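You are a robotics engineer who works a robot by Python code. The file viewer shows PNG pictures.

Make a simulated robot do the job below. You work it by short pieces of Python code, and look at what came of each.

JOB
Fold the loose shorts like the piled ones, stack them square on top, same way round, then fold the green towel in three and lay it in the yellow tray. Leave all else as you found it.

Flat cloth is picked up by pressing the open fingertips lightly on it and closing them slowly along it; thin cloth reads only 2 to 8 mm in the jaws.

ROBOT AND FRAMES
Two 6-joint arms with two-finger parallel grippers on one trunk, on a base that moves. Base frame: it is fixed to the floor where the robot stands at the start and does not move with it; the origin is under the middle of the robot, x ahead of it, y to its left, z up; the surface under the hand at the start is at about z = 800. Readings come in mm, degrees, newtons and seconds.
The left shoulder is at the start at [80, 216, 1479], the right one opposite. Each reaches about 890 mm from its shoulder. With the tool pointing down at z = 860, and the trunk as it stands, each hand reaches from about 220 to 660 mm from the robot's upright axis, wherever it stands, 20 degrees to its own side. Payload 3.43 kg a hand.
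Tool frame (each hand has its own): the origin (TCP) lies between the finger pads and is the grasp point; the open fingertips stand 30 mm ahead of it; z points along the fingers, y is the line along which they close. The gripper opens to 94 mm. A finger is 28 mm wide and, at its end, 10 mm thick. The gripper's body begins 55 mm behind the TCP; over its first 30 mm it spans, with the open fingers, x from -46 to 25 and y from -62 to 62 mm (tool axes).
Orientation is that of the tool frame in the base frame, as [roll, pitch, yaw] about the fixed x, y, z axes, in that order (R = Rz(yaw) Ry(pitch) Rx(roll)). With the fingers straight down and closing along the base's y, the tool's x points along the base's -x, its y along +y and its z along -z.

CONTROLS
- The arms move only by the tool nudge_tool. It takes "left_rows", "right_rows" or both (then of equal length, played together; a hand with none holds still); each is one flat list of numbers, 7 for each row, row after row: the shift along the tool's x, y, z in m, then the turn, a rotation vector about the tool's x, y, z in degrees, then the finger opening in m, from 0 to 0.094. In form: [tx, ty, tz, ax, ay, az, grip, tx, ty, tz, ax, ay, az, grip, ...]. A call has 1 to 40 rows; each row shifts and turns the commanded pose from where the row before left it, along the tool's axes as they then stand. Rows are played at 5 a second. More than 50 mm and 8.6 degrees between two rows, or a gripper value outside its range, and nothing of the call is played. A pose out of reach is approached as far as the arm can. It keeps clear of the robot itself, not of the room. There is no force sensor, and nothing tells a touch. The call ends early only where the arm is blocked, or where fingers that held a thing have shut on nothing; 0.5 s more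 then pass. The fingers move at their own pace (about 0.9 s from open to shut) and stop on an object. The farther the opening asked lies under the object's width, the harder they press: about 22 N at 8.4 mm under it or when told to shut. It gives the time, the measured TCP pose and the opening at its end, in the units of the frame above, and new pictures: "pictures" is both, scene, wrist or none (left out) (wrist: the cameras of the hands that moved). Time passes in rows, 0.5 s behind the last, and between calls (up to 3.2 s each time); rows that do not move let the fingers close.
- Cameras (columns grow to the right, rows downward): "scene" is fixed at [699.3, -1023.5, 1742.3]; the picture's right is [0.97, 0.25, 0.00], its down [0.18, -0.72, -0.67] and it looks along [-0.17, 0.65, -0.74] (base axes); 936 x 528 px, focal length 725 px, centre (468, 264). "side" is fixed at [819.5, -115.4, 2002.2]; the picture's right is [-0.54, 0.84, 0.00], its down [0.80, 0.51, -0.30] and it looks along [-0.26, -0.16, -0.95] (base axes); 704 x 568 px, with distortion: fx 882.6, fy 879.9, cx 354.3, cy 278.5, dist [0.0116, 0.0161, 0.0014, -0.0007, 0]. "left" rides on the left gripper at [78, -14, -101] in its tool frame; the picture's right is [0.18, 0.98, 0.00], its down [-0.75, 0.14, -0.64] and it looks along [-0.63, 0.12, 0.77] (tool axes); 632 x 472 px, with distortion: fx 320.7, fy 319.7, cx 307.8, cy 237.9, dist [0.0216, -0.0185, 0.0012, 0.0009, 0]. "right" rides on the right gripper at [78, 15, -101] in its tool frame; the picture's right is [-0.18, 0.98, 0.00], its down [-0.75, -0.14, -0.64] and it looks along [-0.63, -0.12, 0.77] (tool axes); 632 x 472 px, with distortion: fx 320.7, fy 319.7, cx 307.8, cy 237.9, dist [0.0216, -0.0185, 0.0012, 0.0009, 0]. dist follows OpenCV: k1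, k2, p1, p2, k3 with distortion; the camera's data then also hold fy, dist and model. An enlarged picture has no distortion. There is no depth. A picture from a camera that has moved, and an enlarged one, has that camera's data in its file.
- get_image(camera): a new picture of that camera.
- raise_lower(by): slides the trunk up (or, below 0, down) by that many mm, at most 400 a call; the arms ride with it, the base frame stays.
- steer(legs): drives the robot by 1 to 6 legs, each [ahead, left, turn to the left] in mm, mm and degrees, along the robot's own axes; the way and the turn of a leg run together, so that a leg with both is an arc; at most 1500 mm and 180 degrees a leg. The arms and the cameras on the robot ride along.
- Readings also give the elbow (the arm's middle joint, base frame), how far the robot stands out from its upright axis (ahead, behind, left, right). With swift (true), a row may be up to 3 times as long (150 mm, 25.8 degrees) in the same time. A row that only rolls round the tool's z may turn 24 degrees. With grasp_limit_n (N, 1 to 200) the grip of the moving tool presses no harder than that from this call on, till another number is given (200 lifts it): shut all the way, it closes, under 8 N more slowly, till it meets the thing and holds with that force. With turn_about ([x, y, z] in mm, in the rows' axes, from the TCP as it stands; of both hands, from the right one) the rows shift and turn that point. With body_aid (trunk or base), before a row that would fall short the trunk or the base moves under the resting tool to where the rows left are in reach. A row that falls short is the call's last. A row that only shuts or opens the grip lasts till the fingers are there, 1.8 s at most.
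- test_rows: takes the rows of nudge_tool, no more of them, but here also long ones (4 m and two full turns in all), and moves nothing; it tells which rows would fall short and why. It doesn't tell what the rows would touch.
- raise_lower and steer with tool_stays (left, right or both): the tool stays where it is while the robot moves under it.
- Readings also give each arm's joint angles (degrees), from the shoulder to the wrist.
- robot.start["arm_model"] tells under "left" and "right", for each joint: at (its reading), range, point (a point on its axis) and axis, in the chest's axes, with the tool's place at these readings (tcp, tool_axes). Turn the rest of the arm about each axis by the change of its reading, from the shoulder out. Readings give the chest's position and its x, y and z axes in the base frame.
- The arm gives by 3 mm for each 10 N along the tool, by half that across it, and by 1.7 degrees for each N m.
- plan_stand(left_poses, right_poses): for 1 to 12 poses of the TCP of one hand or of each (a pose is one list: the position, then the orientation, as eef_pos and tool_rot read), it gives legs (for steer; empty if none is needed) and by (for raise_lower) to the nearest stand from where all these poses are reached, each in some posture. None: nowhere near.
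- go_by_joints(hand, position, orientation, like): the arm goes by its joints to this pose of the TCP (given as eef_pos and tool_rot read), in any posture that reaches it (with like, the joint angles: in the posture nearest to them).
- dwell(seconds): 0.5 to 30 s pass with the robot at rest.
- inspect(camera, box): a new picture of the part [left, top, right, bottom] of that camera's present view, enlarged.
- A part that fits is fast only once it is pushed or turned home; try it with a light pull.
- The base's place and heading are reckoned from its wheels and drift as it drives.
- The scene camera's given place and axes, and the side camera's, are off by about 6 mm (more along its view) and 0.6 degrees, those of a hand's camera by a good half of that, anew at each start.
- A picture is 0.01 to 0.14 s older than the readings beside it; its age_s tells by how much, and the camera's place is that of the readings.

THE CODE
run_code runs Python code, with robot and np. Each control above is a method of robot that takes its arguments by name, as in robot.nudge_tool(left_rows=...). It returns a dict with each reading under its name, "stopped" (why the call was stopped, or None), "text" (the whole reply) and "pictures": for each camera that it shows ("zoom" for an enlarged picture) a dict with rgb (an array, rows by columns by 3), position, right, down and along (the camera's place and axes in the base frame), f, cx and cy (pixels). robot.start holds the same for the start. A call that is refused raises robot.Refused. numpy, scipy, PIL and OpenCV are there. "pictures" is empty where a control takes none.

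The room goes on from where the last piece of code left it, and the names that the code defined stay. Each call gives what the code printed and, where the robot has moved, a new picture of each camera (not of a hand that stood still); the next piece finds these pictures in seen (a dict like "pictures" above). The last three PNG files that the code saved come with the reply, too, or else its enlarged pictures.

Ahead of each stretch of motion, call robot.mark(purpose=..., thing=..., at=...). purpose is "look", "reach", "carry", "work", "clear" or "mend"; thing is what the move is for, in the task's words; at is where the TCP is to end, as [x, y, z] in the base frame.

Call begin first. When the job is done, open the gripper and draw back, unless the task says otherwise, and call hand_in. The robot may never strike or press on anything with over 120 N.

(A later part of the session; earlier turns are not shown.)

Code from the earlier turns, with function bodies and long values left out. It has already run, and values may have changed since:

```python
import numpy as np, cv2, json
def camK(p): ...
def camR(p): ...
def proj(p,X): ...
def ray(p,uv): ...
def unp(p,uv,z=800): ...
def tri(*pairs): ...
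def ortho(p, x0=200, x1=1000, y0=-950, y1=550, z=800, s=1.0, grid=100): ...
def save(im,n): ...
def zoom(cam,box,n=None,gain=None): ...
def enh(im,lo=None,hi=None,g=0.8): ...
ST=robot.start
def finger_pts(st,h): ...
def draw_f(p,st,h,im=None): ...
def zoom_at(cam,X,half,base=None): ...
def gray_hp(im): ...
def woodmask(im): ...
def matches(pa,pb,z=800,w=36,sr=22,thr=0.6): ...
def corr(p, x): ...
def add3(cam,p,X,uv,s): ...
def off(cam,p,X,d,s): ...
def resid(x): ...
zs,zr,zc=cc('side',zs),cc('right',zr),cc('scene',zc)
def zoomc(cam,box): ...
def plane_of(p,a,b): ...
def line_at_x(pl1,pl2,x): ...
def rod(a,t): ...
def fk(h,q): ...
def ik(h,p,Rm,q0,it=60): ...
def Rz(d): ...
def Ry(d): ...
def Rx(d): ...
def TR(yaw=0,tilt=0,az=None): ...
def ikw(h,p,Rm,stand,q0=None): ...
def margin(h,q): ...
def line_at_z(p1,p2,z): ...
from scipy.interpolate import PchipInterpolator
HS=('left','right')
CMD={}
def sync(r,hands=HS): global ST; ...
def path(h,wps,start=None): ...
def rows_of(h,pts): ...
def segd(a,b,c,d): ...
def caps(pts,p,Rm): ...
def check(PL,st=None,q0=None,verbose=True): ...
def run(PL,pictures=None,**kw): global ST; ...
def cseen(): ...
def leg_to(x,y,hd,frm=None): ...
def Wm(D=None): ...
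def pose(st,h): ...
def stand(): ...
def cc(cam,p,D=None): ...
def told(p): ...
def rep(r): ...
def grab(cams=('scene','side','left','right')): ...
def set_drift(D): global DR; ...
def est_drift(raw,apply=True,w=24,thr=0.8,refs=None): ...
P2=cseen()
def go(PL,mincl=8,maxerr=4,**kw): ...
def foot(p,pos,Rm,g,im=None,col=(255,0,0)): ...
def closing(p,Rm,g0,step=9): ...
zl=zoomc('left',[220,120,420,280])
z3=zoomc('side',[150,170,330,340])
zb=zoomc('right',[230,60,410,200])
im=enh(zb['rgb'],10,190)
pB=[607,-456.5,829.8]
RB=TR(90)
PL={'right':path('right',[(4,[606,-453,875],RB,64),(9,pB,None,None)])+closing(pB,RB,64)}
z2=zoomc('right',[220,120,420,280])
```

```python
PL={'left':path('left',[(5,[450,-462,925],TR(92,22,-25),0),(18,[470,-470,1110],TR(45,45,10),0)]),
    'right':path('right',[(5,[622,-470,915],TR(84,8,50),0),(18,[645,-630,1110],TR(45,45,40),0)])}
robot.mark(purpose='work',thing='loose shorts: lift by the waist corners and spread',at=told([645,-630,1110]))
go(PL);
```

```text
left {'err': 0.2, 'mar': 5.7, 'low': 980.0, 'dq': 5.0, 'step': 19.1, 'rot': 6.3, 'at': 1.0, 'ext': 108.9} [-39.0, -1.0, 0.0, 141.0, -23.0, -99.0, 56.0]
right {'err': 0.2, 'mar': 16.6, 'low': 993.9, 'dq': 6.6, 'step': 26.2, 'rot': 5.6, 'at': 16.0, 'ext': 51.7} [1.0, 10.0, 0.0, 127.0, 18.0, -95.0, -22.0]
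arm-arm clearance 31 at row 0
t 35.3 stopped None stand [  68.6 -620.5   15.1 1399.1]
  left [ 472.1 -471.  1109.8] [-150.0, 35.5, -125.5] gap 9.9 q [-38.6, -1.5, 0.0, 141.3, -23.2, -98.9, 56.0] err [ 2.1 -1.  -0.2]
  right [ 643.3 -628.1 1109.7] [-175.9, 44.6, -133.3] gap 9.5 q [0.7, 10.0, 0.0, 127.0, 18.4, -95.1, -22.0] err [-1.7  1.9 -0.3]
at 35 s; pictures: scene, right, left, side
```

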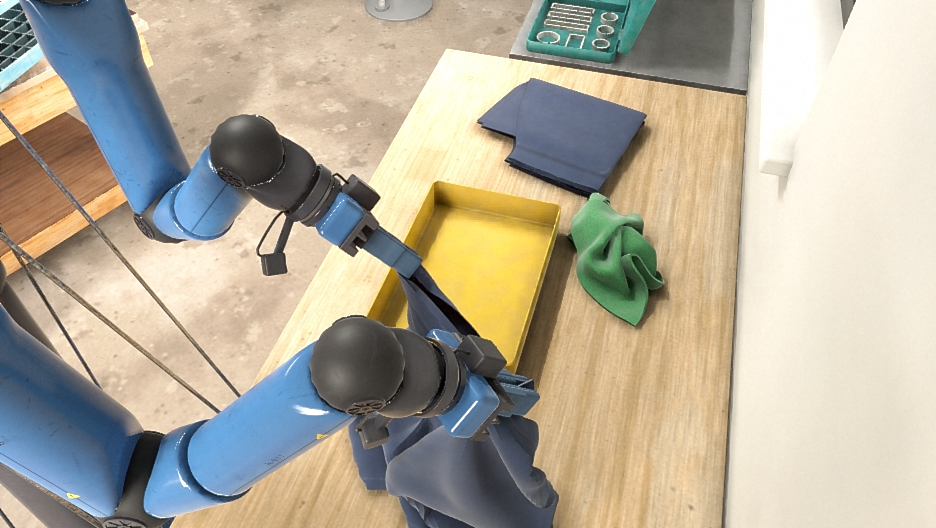

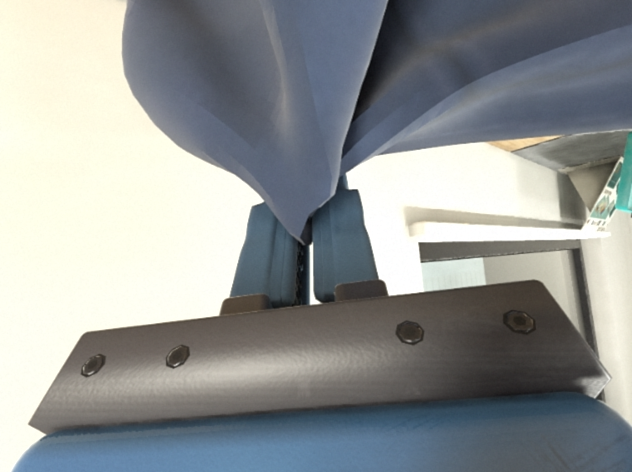

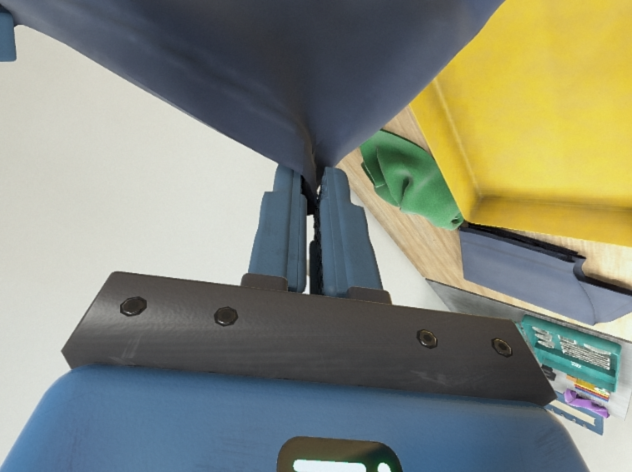

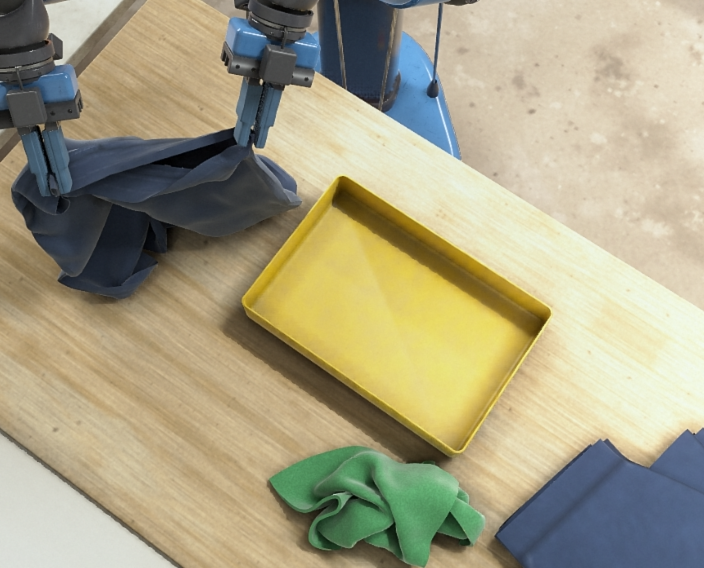

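```python
z1=zoomc('side',[0,100,320,320]);save(enh(z1['rgb'],5,170,0.7),'a.png')
z2=zoomc('side',[0,120,150,280]);save(enh(z2['rgb'],5,150,0.7),'b.png')
z3=zoomc('scene',[330,250,620,528]);save(enh(z3['rgb'],5,170,0.7),'c.png')
```

```text
at 36 s; pictures: a.png, b.png, c.png
```

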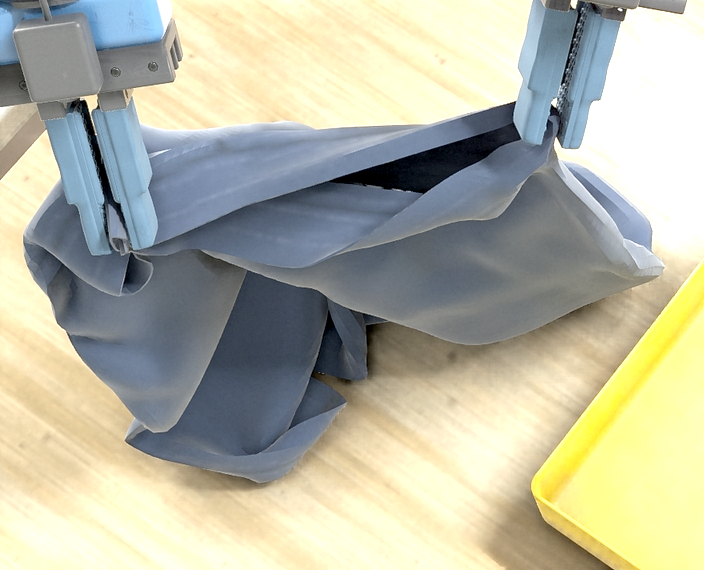

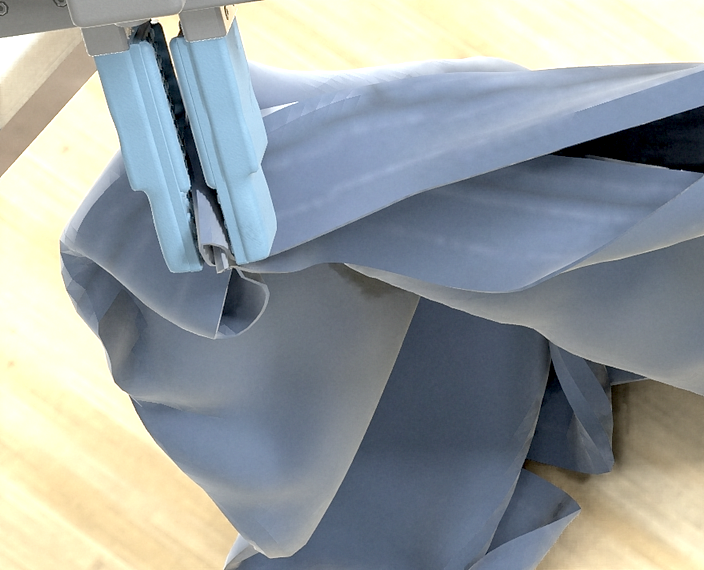

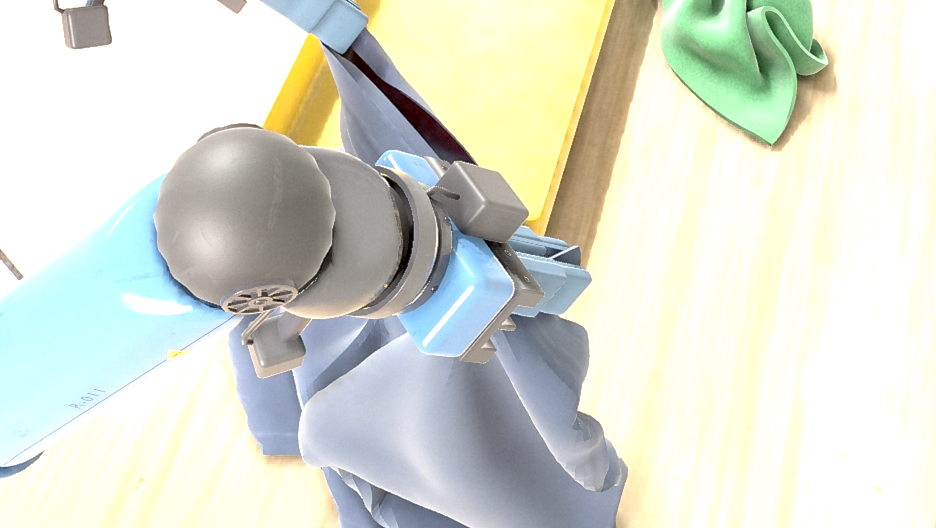

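```python
def tip(h,pr=None):
    p,Rm=pr or CMD[h];return p+Rm[:,2]*30
def tcp(t,Rm): return np.array(t,float)-Rm[:,2]*30
print(np.linalg.norm(tip('left',pose(ST,'left'))-tip('right',pose(ST,'right'))),np.linalg.norm(tip('left')-tip('right')))
def pair(wps,start=None):
    "wps: (row, centre of the two fingertips, azimuth right->left, spread, R left, R right)"
    tl,tr=(tip('left'),tip('right')) if start is None else (tip('left',start['left'][:2]),tip('right',start['right'][:2]))
    d=tl-tr;az=np.degrees(np.arctan2(d[1],d[0]));az+=360*round((wps[0][2]-az)/360)
    T=[0]+[w[0] for w in wps];V=[np.r_[(tl+tr)/2,az,np.linalg.norm(d[:2]),d[2]]]+[np.r_[w[1],w[2],w[3],0] for w in wps]
    f=PchipInterpolator(np.r_[-1,T,T[-1]+1],np.vstack([V[0],V,V[-1]]));out={}
    for h,k,s in(('left',4,1),('right',5,-1)):
        pr=path(h,[(w[0],None,w[k],None) for w in wps],start and start[h]);o=[]
        for i,(_,Rm,g) in enumerate(pr):
            v=f(i+1);t=v[:3]+s*0.5*np.array([v[4]*np.cos(np.radians(v[3])),v[4]*np.sin(np.radians(v[3])),v[5]])
            o.append((tcp(t,Rm),Rm,g))
        out[h]=o
    return out
PL=pair([(3,[585,-550,1115],133,218,TR(40,50,8),TR(41,50,36)),(16,[660,-610,1350],95,214,TR(-5,80),TR(15,80))])
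go(PL);
```

```text
221.84827681238323 227.0170001565768
left {'err': 0.2, 'mar': 5.2, 'low': 981.1, 'dq': 5.0, 'step': 27.2, 'rot': 5.1, 'at': 14.0, 'ext': 132.6} [-31.0, 29.0, 0.0, 133.0, -10.0, -82.0, 3.0]
right {'err': 39.6, 'mar': 0.0, 'low': 990.6, 'dq': 2.4, 'step': 24.8, 'rot': 3.9, 'at': 15.0, 'ext': 127.9} [8.0, 22.0, 0.0, 147.0, 8.0, -94.0, -1.0]
arm-arm clearance 98 at row 14
NOT RUN
at 36 s; pictures: none, as the robot has not moved
```

```python
PL=pair([(3,[590,-550,1115],133,218,TR(40,50,8),TR(41,50,36)),(16,[705,-590,1350],100,214,TR(-3,74),TR(18,74))])
go(PL);
```

```text
left {'err': 0.2, 'mar': 5.6, 'low': 981.2, 'dq': 5.1, 'step': 29.2, 'rot': 4.7, 'at': 14.0, 'ext': 125.2} [-27.0, 36.0, 0.0, 125.0, -9.0, -87.0, 3.0]
right {'err': 0.1, 'mar': 7.5, 'low': 991.9, 'dq': 2.6, 'step': 25.0, 'rot': 3.3, 'at': 14.0, 'ext': 127.8} [7.0, 31.0, 0.0, 139.0, 10.0, -96.0, -2.0]
arm-arm clearance 99 at row 13
t 39.9 stopped None stand [  68.8 -620.7   15.1 1399.1]
  left [ 658.3 -483.  1357.6] [179.9, 73.7, 176.9] gap 9.5 q [-27.4, 35.9, 0.0, 125.1, -8.9, -87.5, 3.0] err [ 0.7  0.1 -0.7]
  right [ 696.7 -704.4 1358.1] [179.9, 73.7, -162.3] gap 9.2 q [7.1, 31.4, 0.0, 139.0, 9.5, -96.8, -1.6] err [ 0.6 -0.1 -0.2]
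at 40 s; pictures: scene, right, left, side
```

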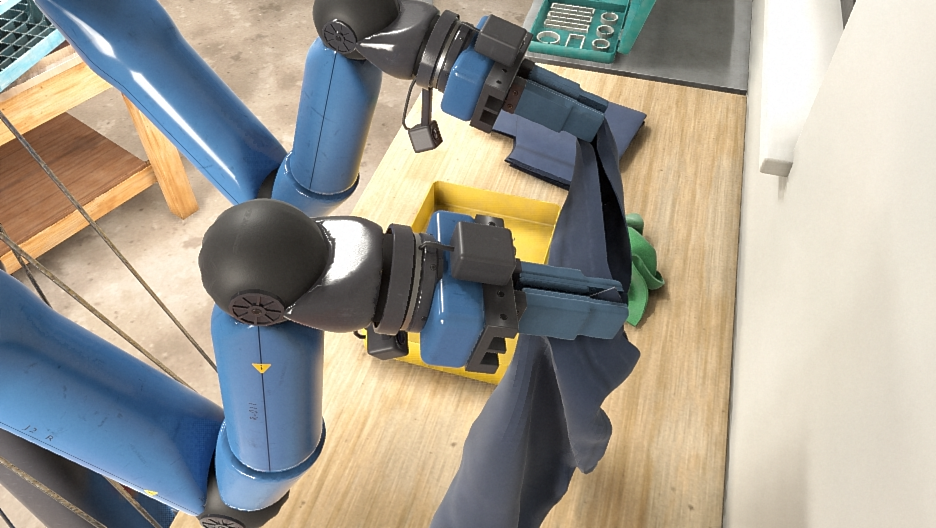

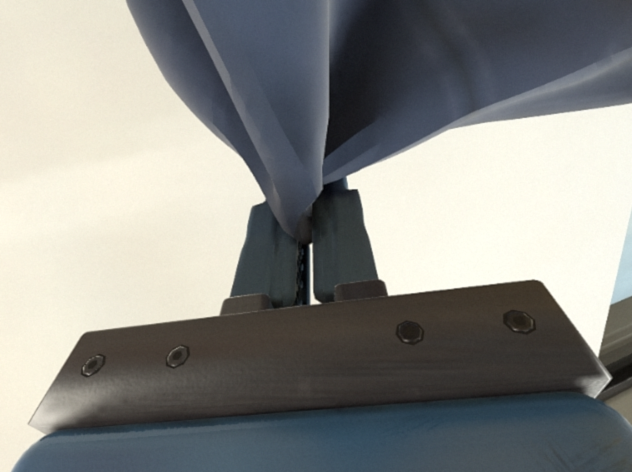

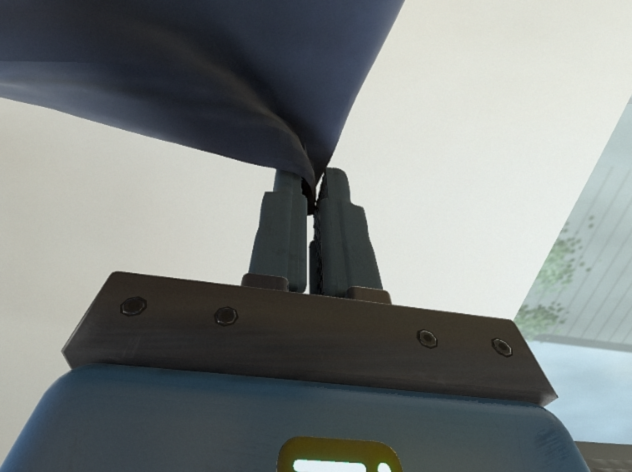

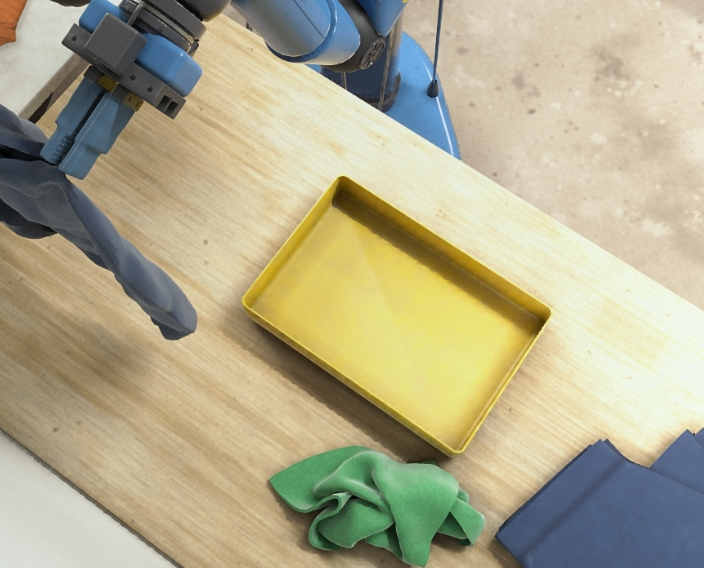

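```python
z1=zoomc('side',[0,90,260,360]);save(enh(z1['rgb'],5,170,0.7),'a.png')
z3=zoomc('scene',[400,100,700,528]);save(enh(z3['rgb'],5,200,0.7),'b.png')
```

```text
at 44 s; pictures: a.png, b.png
```

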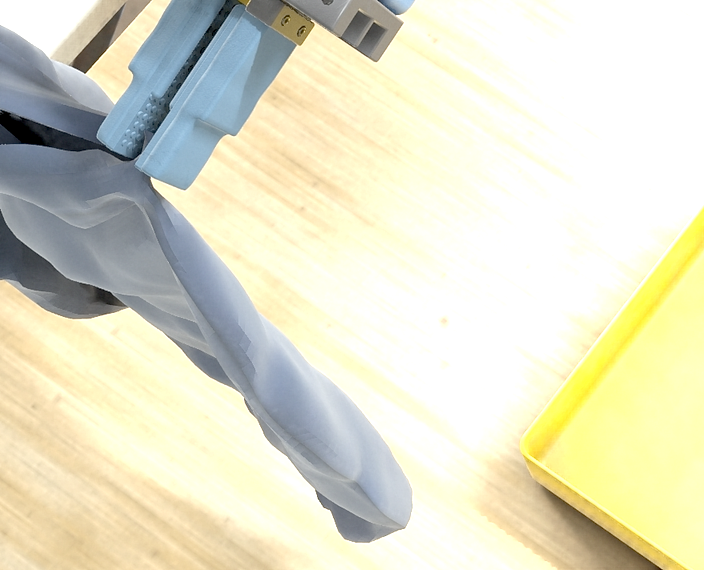

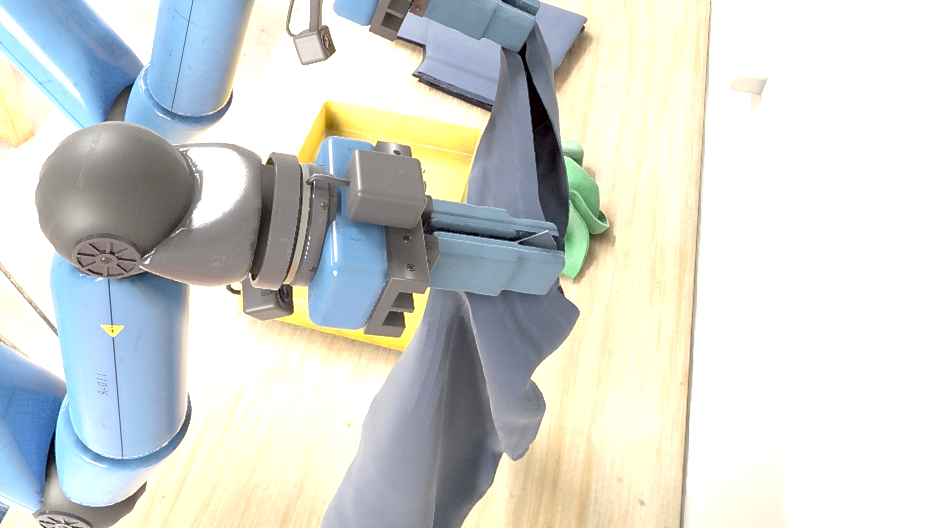

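```python
print(unp(z1,[405,527],885).round(0),tip('left').round(0),tip('right').round(0))
def drive(x,y,hd,**kw):
    r=robot.steer(legs=[leg_to(x,y,hd)],**kw);sync(r);rep(r);return r
robot.mark(purpose='work',thing='loose shorts: spread flat on the table',at=told([340,-750,1358]))
drive(-260,-530,3);print(tip('left').round(0),tip('right').round(0))
z1=zoomc('side',[100,0,400,260]);save(enh(z1['rgb'],5,200,0.7),'a.png')
z3=zoomc('scene',[0,130,500,528]);save(enh(z3['rgb'],5,220,0.7),'b.png')
```

```text
[ 700. -448.  885.] [ 686. -485. 1350.] [ 724. -695. 1350.]
t 46.1 stopped None stand [-248.4 -531.4    3.3 1399.1]
  left [ 356.7 -517.3 1355.5] [179.6, 73.7, 164.7] gap 9.5 q [-27.4, 35.7, 0.0, 125.2, -9.0, -87.2, 2.9] err [0. 0. 0.]
  right [ 349.2 -741.7 1356.3] [179.7, 73.6, -174.3] gap 9.2 q [7.1, 31.4, 0.0, 138.9, 9.5, -96.7, -1.6] err [0. 0. 0.]
[ 385. -525. 1347.] [ 378. -739. 1348.]
at 47 s; pictures: scene, right, left, side, a.png, b.png
```

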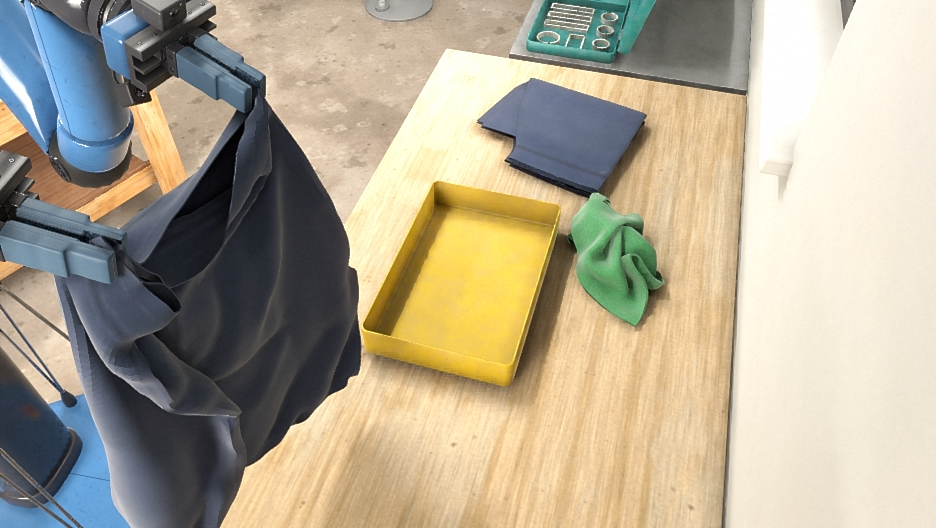

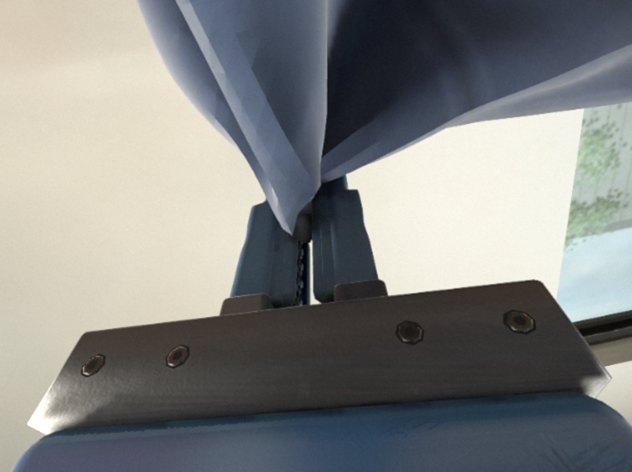

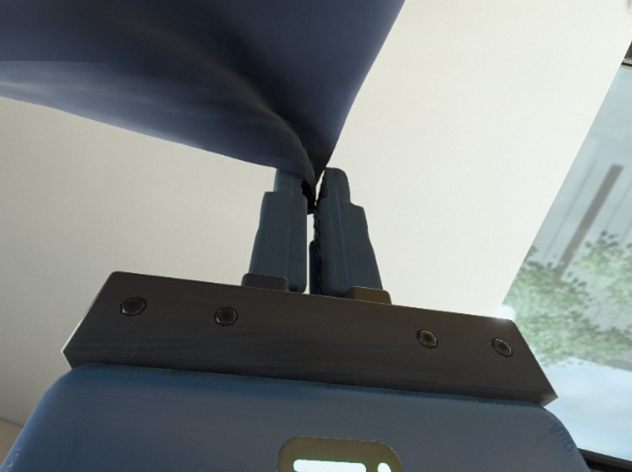

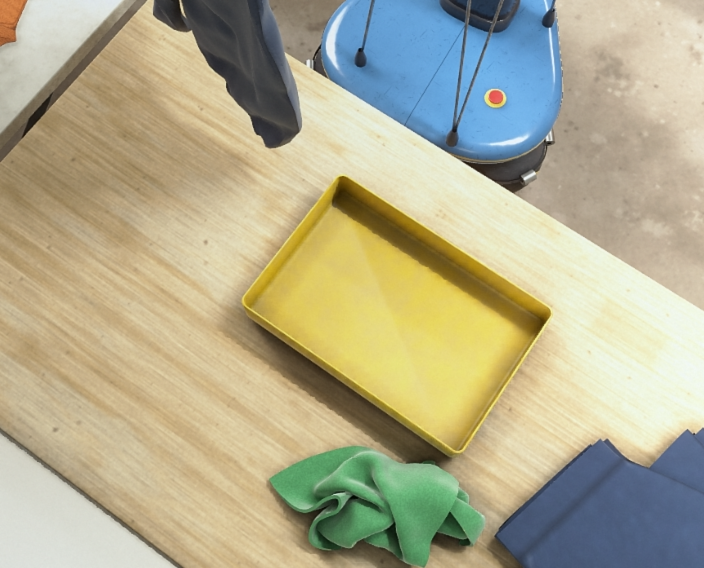

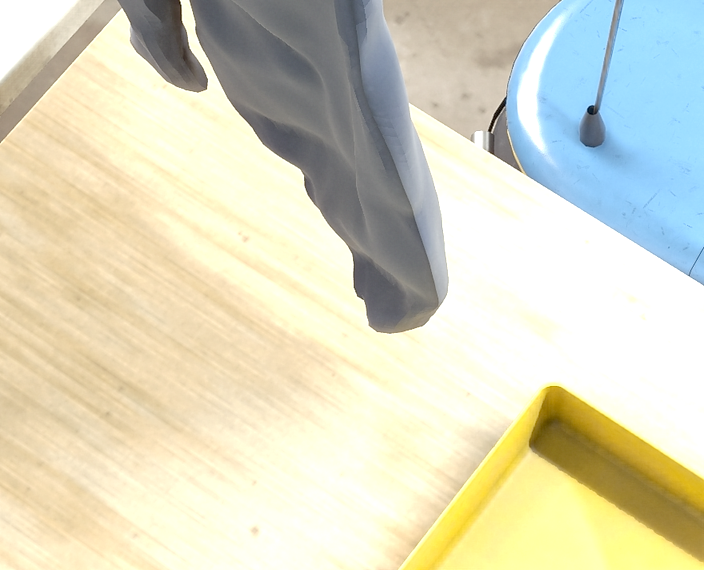

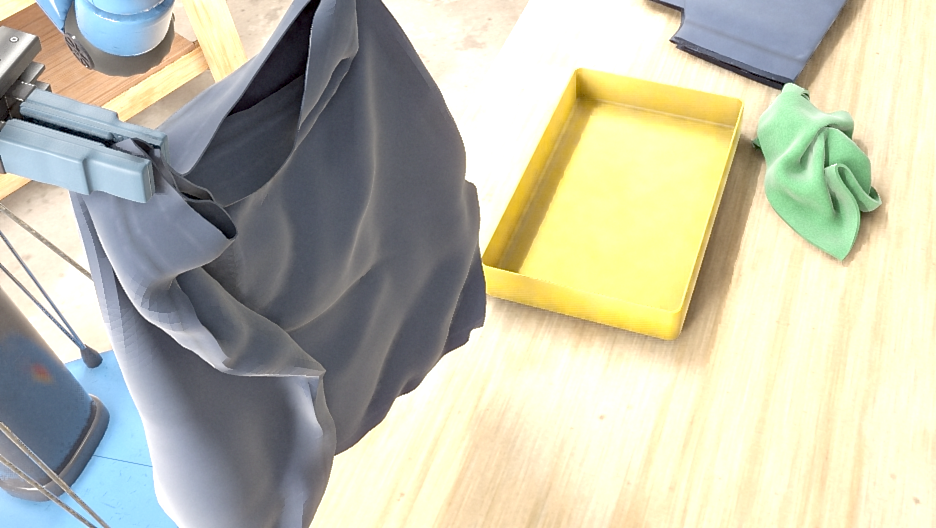

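```python
for c,yl,yr,t in[([285,-635,1335],-28,-45,80),([300,-635,1335],-25,-45,80),([300,-635,1335],-25,-45,88)]:
    PL=pair([(12,c,88,214,TR(yl,t),TR(yr,t))]);check(PL)
```

```text
left {'err': 0.2, 'mar': 3.8, 'low': 1022.8, 'dq': 2.3, 'step': 11.8, 'rot': 1.8, 'at': 3.0, 'ext': 125.5} [-25.0, 22.0, 0.0, 143.0, 6.0, -86.0, -1.0]
right {'err': 0.1, 'mar': 2.6, 'low': 1029.8, 'dq': 11.0, 'step': 11.6, 'rot': 6.4, 'at': 0.0, 'ext': 137.2} [-28.0, 25.0, 0.0, 137.0, -73.0, -95.0, 18.0]
arm-arm clearance 3 at row 11
left {'err': 0.2, 'mar': 6.2, 'low': 1025.8, 'dq': 2.0, 'step': 10.1, 'rot': 1.5, 'at': 6.0, 'ext': 125.4} [-27.0, 23.0, 0.0, 141.0, 2.0, -84.0, -0.0]
right {'err': 0.1, 'mar': 3.6, 'low': 1032.5, 'dq': 10.8, 'step': 9.9, 'rot': 6.4, 'at': 0.0, 'ext': 134.7} [-26.0, 26.0, 0.0, 135.0, -72.0, -94.0, 19.0]
arm-arm clearance -2 at row 11
left {'err': 0.2, 'mar': 6.4, 'low': 1008.6, 'dq': 2.3, 'step': 10.2, 'rot': 2.2, 'at': 9.0, 'ext': 125.5} [-27.0, 17.0, 0.0, 141.0, 2.0, -70.0, -1.0]
right {'err': 0.1, 'mar': 3.2, 'low': 1017.3, 'dq': 11.2, 'step': 10.1, 'rot': 6.5, 'at': 0.0, 'ext': 134.1} [-27.0, 20.0, 0.0, 134.0, -76.0, -85.0, 25.0]
arm-arm clearance -4 at row 11
at 47 s; pictures: none, as the robot has not moved
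```

```python
for c,yl,yr,tl,tr in[([300,-635,1330],-32,-38,80,80),([300,-635,1330],-40,-45,80,80),([300,-635,1330],-30,-42,95,68),([300,-635,1330],-25,-45,100,65),([300,-635,1330],-22,-32,80,80)]:
    PL=pair([(12,c,88,214,TR(yl,tl),TR(yr,tr))]);print(yl,yr,tl,tr);check(PL)
```

```text
-32 -38 80 80
left {'err': 0.2, 'mar': 7.0, 'low': 1023.9, 'dq': 2.8, 'step': 10.0, 'rot': 2.3, 'at': 9.0, 'ext': 125.5} [-21.0, 23.0, 0.0, 140.0, 14.0, -83.0, -4.0]
right {'err': 0.1, 'mar': 2.6, 'low': 1024.3, 'dq': 9.6, 'step': 10.2, 'rot': 5.5, 'at': 0.0, 'ext': 139.3} [-24.0, 23.0, 0.0, 140.0, -64.0, -92.0, 16.0]
arm-arm clearance 38 at row 11
-40 -45 80 80
left {'err': 0.2, 'mar': 9.2, 'low': 1026.8, 'dq': 4.5, 'step': 9.8, 'rot': 3.2, 'at': 1.0, 'ext': 125.5} [-16.0, 24.0, 0.0, 138.0, 27.0, -83.0, -9.0]
right {'err': 0.1, 'mar': 3.6, 'low': 1030.2, 'dq': 10.8, 'step': 10.0, 'rot': 6.4, 'at': 0.0, 'ext': 134.6} [-26.0, 25.0, 0.0, 135.0, -72.0, -94.0, 20.0]
arm-arm clearance 25 at row 11
-30 -42 95 68
left {'err': 0.2, 'mar': 8.4, 'low': 997.0, 'dq': 4.1, 'step': 10.4, 'rot': 3.2, 'at': 1.0, 'ext': 125.5} [-23.0, 12.0, 0.0, 139.0, 13.0, -56.0, -6.0]
right {'err': 0.1, 'mar': 4.1, 'low': 1049.8, 'dq': 9.9, 'step': 9.7, 'rot': 6.0, 'at': 0.0, 'ext': 136.1} [-23.0, 33.0, 0.0, 136.0, -65.0, -108.0, 11.0]
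arm-arm clearance 39 at row 11
-25 -45 100 65
left {'err': 0.2, 'mar': 9.7, 'low': 991.7, 'dq': 5.3, 'step': 10.6, 'rot': 3.5, 'at': 1.0, 'ext': 125.5} [-27.0, 9.0, 0.0, 137.0, 2.0, -46.0, -1.0]
right {'err': 0.1, 'mar': 4.0, 'low': 1052.0, 'dq': 10.2, 'step': 9.5, 'rot': 6.4, 'at': 0.0, 'ext': 133.6} [-23.0, 35.0, 0.0, 134.0, -67.0, -111.0, 11.0]
arm-arm clearance 26 at row 11
-22 -32 80 80
left {'err': 0.2, 'mar': 6.3, 'low': 1023.1, 'dq': 2.0, 'step': 10.3, 'rot': 1.2, 'at': 6.0, 'ext': 125.4} [-29.0, 22.0, 0.0, 141.0, -4.0, -83.0, 1.0]
right {'err': 0.1, 'mar': 1.3, 'low': 1019.3, 'dq': 8.5, 'step': 10.3, 'rot': 4.8, 'at': 0.0, 'ext': 139.3} [-22.0, 21.0, 0.0, 144.0, -56.0, -92.0, 13.0]
arm-arm clearance 44 at row 11
at 47 s; pictures: none, as the robot has not moved
```

```python
PL=pair([(12,[300,-640,1335],88,212,TR(-28,92),TR(-43,68))]);go(PL)
z1=zoomc('side',[60,0,360,200]);save(enh(z1['rgb'],5,200,0.7),'a.png')
z3=zoomc('scene',[0,130,400,528]);save(enh(z3['rgb'],5,220,0.7),'b.png')
```

```text
left {'err': 0.2, 'mar': 7.6, 'low': 1002.8, 'dq': 3.2, 'step': 10.2, 'rot': 2.8, 'at': 10.0, 'ext': 125.5} [-25.0, 15.0, 0.0, 139.0, 7.0, -62.0, -3.0]
right {'err': 0.1, 'mar': 4.2, 'low': 1050.9, 'dq': 10.0, 'step': 9.5, 'rot': 6.1, 'at': 0.0, 'ext': 135.7} [-23.0, 34.0, 0.0, 136.0, -66.0, -108.0, 11.0]
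arm-arm clearance 28 at row 11
t 53.5 stopped None stand [-252.  -530.4    3.3 1399.1]
  left [ 273.1 -518.8 1335.9] [1.8, 87.8, -26.3] gap 9.5 q [-25.3, 14.7, 0.0, 139.6, 6.8, -62.3, -3.0] err [-4.1  1.2  1.9]
  right [ 272.6 -725.8 1347.9] [-179.6, 68.2, 137.2] gap 9.2 q [-23.1, 33.9, 0.0, 135.5, -66.0, -107.7, 10.3] err [-3.3  1.2  1.7]
at 54 s; pictures: scene, right, left, side, a.png, b.png
```

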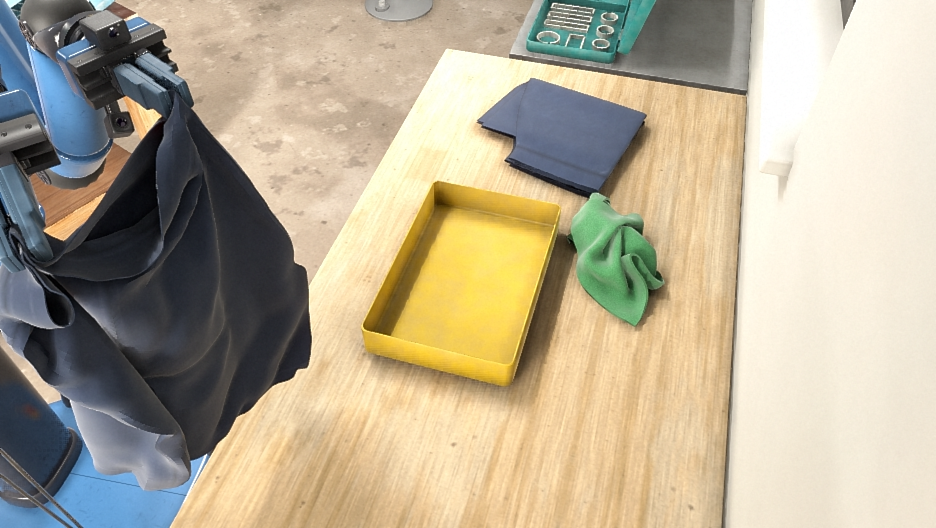

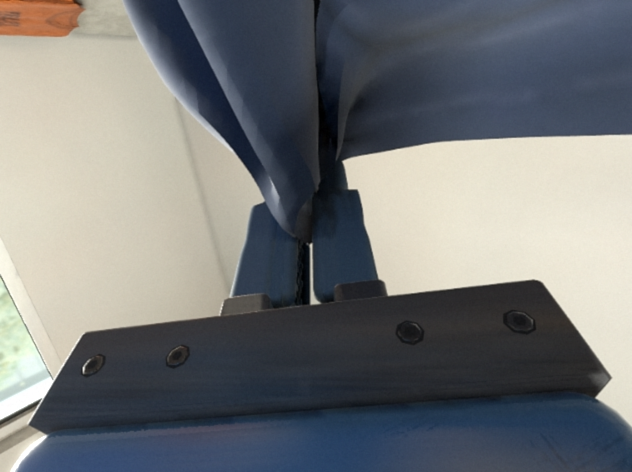

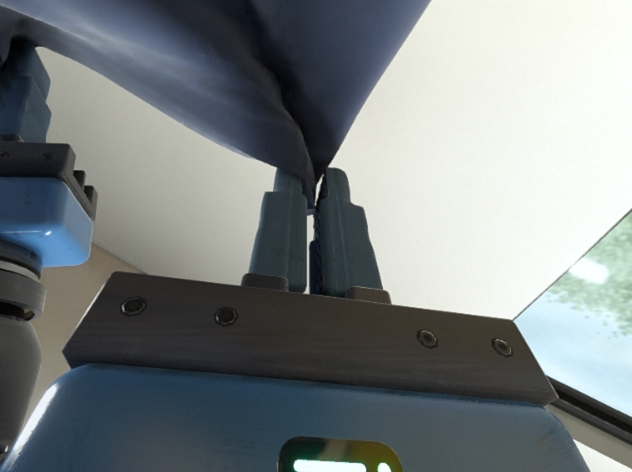

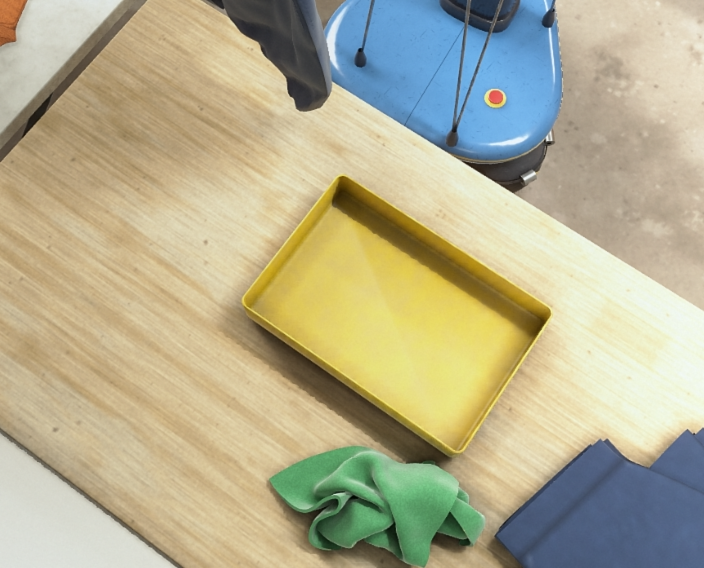

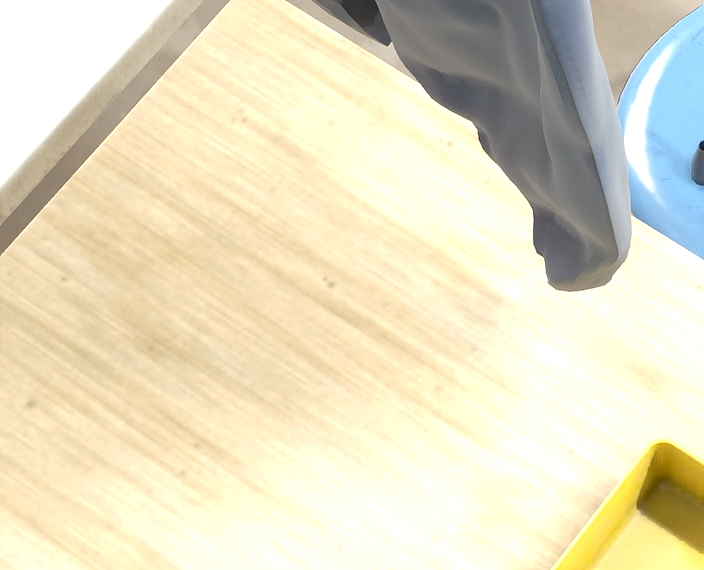

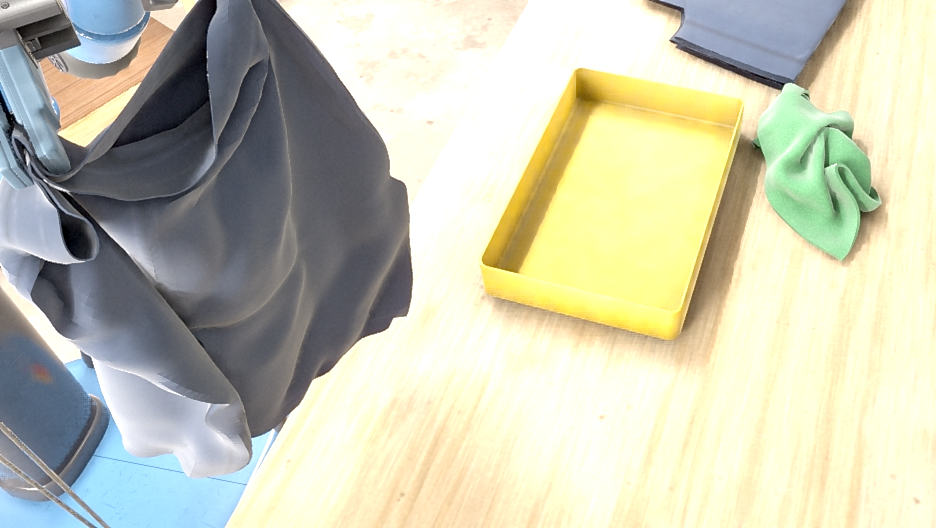

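```python
sync(ST)
PL=pair([(6,[262,-680,1298],88,212,TR(-28,90),TR(-43,68)),(12,[335,-668,1225],88,212,TR(-26,82),TR(-42,66)),(26,[545,-635,1035],88,212,TR(-22,58),TR(-38,55))])
go(PL);
```

```text
left {'err': 0.2, 'mar': 6.6, 'low': 990.3, 'dq': 5.8, 'step': 26.6, 'rot': 2.3, 'at': 5.0, 'ext': 64.1} [-18.0, 37.0, 0.0, 64.0, 9.0, -44.0, -10.0]
right {'err': 0.2, 'mar': 2.1, 'low': 1013.6, 'dq': 5.8, 'step': 26.8, 'rot': 1.1, 'at': 24.0, 'ext': 67.5} [-9.0, 36.0, 0.0, 67.0, -43.0, -68.0, 53.0]
arm-arm clearance 26 at row 3
t 60.9 stopped None stand [-252.1 -530.5    3.3 1399.1]
  left [ 525.3 -519.5 1051.5] [-179.6, 58.1, 158.6] gap 9.5 q [-18.1, 37.2, 0.0, 64.3, 8.7, -43.9, -9.9] err [ 0.2 -0.   0.6]
  right [ 522.  -724.  1052.7] [179.5, 55.2, 141.8] gap 9.2 q [-9.0, 36.2, 0.0, 67.8, -42.6, -67.9, 53.5] err [0.1 1.8 0.5]
at 61 s; pictures: scene, right, left, side
```

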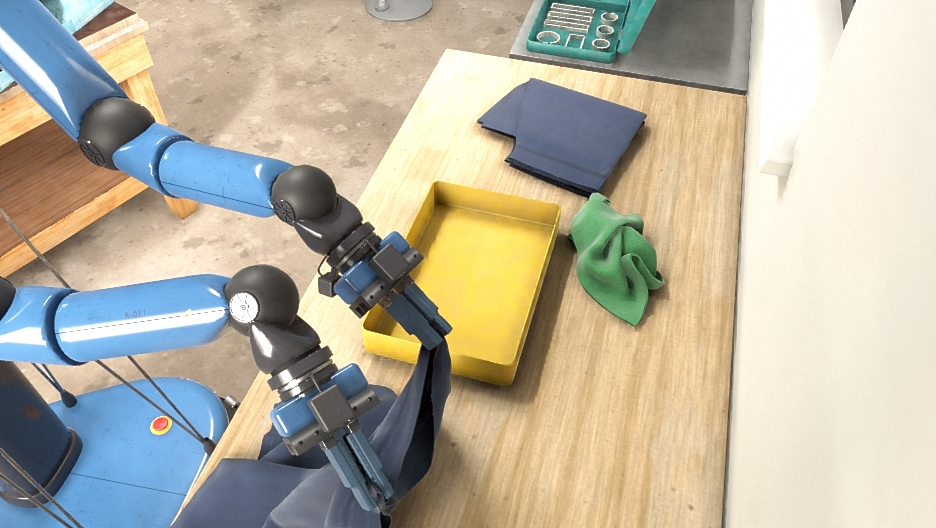

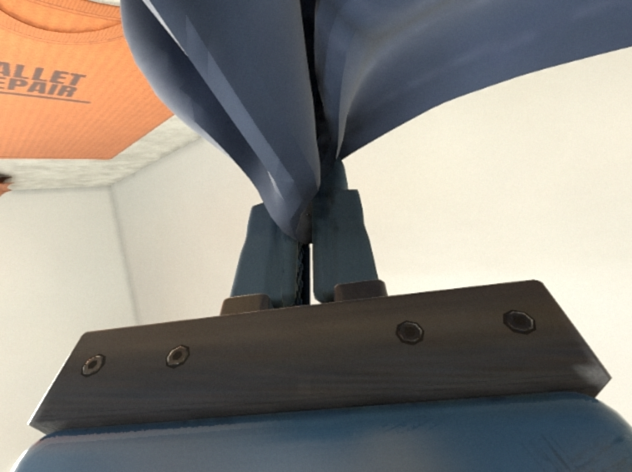

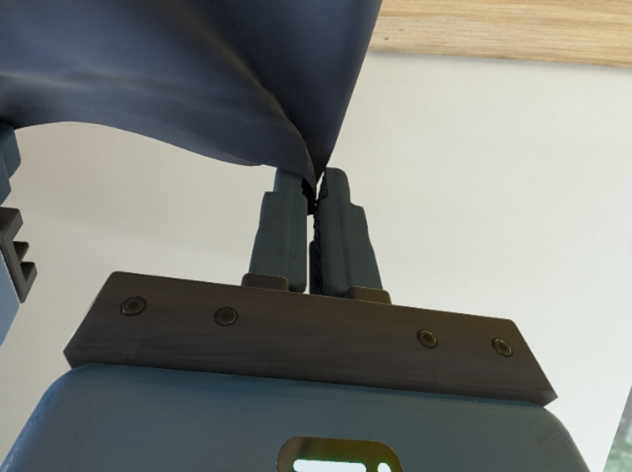

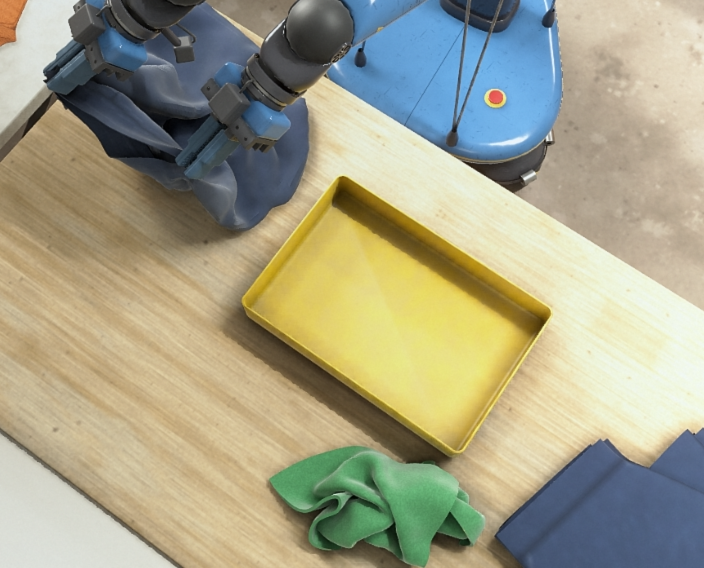

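```python
check({h:[(CMD[h][0],CMD[h][1],0)] for h in HS},(70,-620,-3,1399))
drive(70,-620,-3,tool_stays='both');print(tip('left').round(0),tip('right').round(0))
PL=pair([(12,[745,-630,890],88,212,TR(-14,42),TR(-32,42))])
go(PL);
```

```text
left {'err': 0.2, 'mar': 9.3, 'low': 991.4, 'dq': 0.0, 'step': 0.0, 'rot': 0.0, 'at': 0.0, 'ext': 137.7} [-10.0, -20.0, 0.0, 138.0, 9.0, -60.0, -10.0]
right {'err': 0.0, 'mar': 15.8, 'low': 982.3, 'dq': 0.0, 'step': 0.0, 'rot': 0.0, 'at': 0.0, 'ext': 120.5} [-44.0, 1.0, 0.0, 121.0, -54.0, -99.0, 58.0]
arm-arm clearance 40 at row 0
t 68.3 stopped None stand [  72.  -620.1   -3.  1399.1]
  left [ 527.5 -519.7 1051. ] [179.4, 58.0, 157.6] gap 9.5 q [-9.9, -20.3, 0.0, 137.7, 8.6, -59.9, -9.3] err [0. 0. 0.]
  right [ 524.  -724.3 1052.7] [179.7, 55.2, 141.9] gap 9.2 q [-44.1, 0.7, 0.0, 120.5, -54.7, -99.1, 58.5] err [0. 0. 0.]
[ 551. -529. 1035.] [ 543. -739. 1036.]
left {'err': 0.2, 'mar': 10.2, 'low': 980.2, 'dq': 6.6, 'step': 30.3, 'rot': 2.2, 'at': 1.0, 'ext': 84.8} [-7.0, 13.0, 0.0, 85.0, 3.0, -56.0, -5.0]
right {'err': 0.1, 'mar': 16.5, 'low': 982.6, 'dq': 6.7, 'step': 30.3, 'rot': 1.8, 'at': 11.0, 'ext': 68.4} [-25.0, 25.0, 0.0, 68.0, -35.0, -69.0, 60.0]
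arm-arm clearance 39 at row 0
t 71.2 stopped None stand [  72.  -619.9   -3.  1399.1]
  left [ 729.  -519.1  912.6] [179.8, 42.2, 165.8] gap 9.5 q [-7.1, 13.3, 0.0, 85.0, 3.0, -56.3, -4.7] err [-0.2  0.1  0.3]
  right [ 723.9 -725.4  912.3] [-179.9, 42.3, 147.9] gap 9.2 q [-24.9, 24.5, 0.0, 68.5, -35.7, -69.1, 59.8] err [-0.4 -0.1  0. ]
at 71 s; pictures: scene, right, left, side
```

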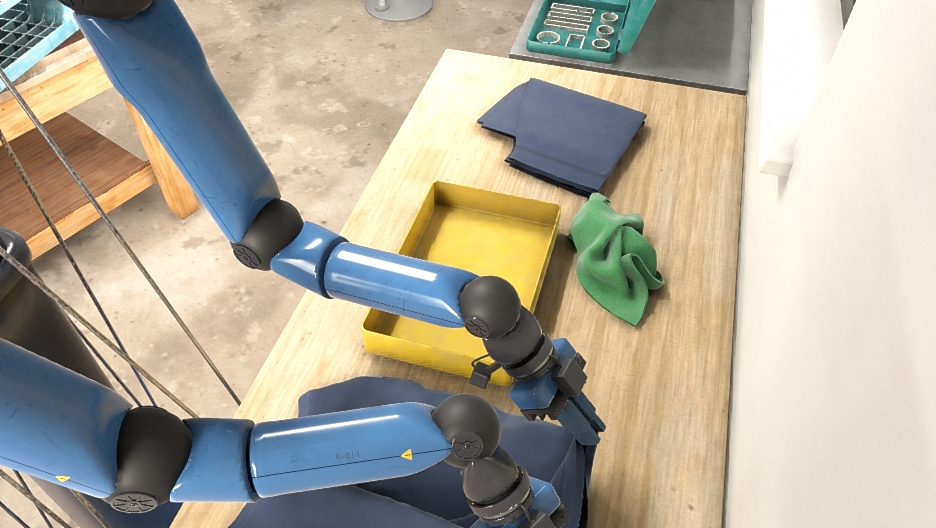

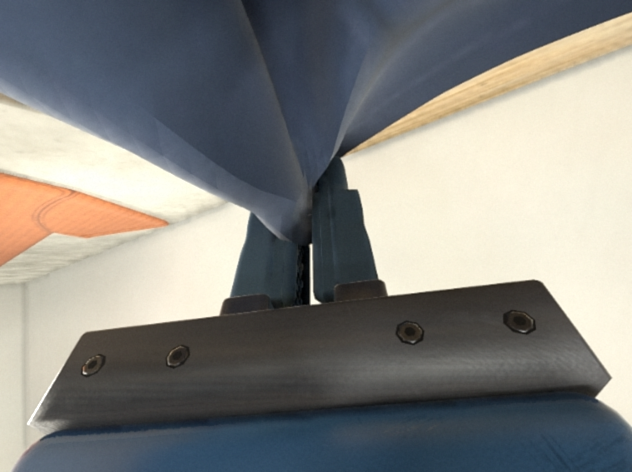

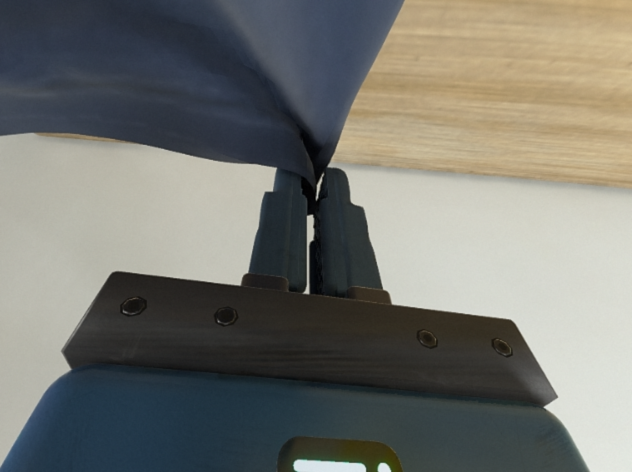

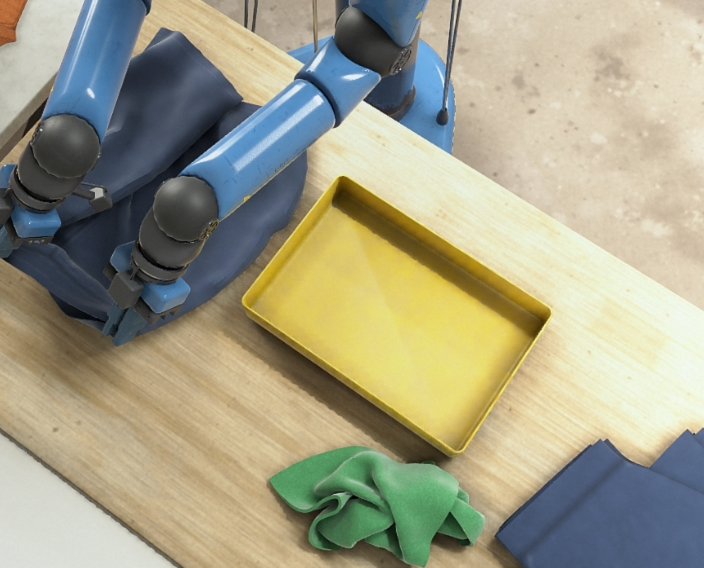

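```python
Pn=cseen()
def top(p,box=(200,920,-1000,-350),z=805,s=1.1,g=0.7,hi=230): return enh(ortho(p,*box,z,s,100),0,hi,g)
save(np.hstack([top(Pn['side']),top(Pn['scene'])]),'a.png')
```

```text
at 71 s; pictures: a.png
```

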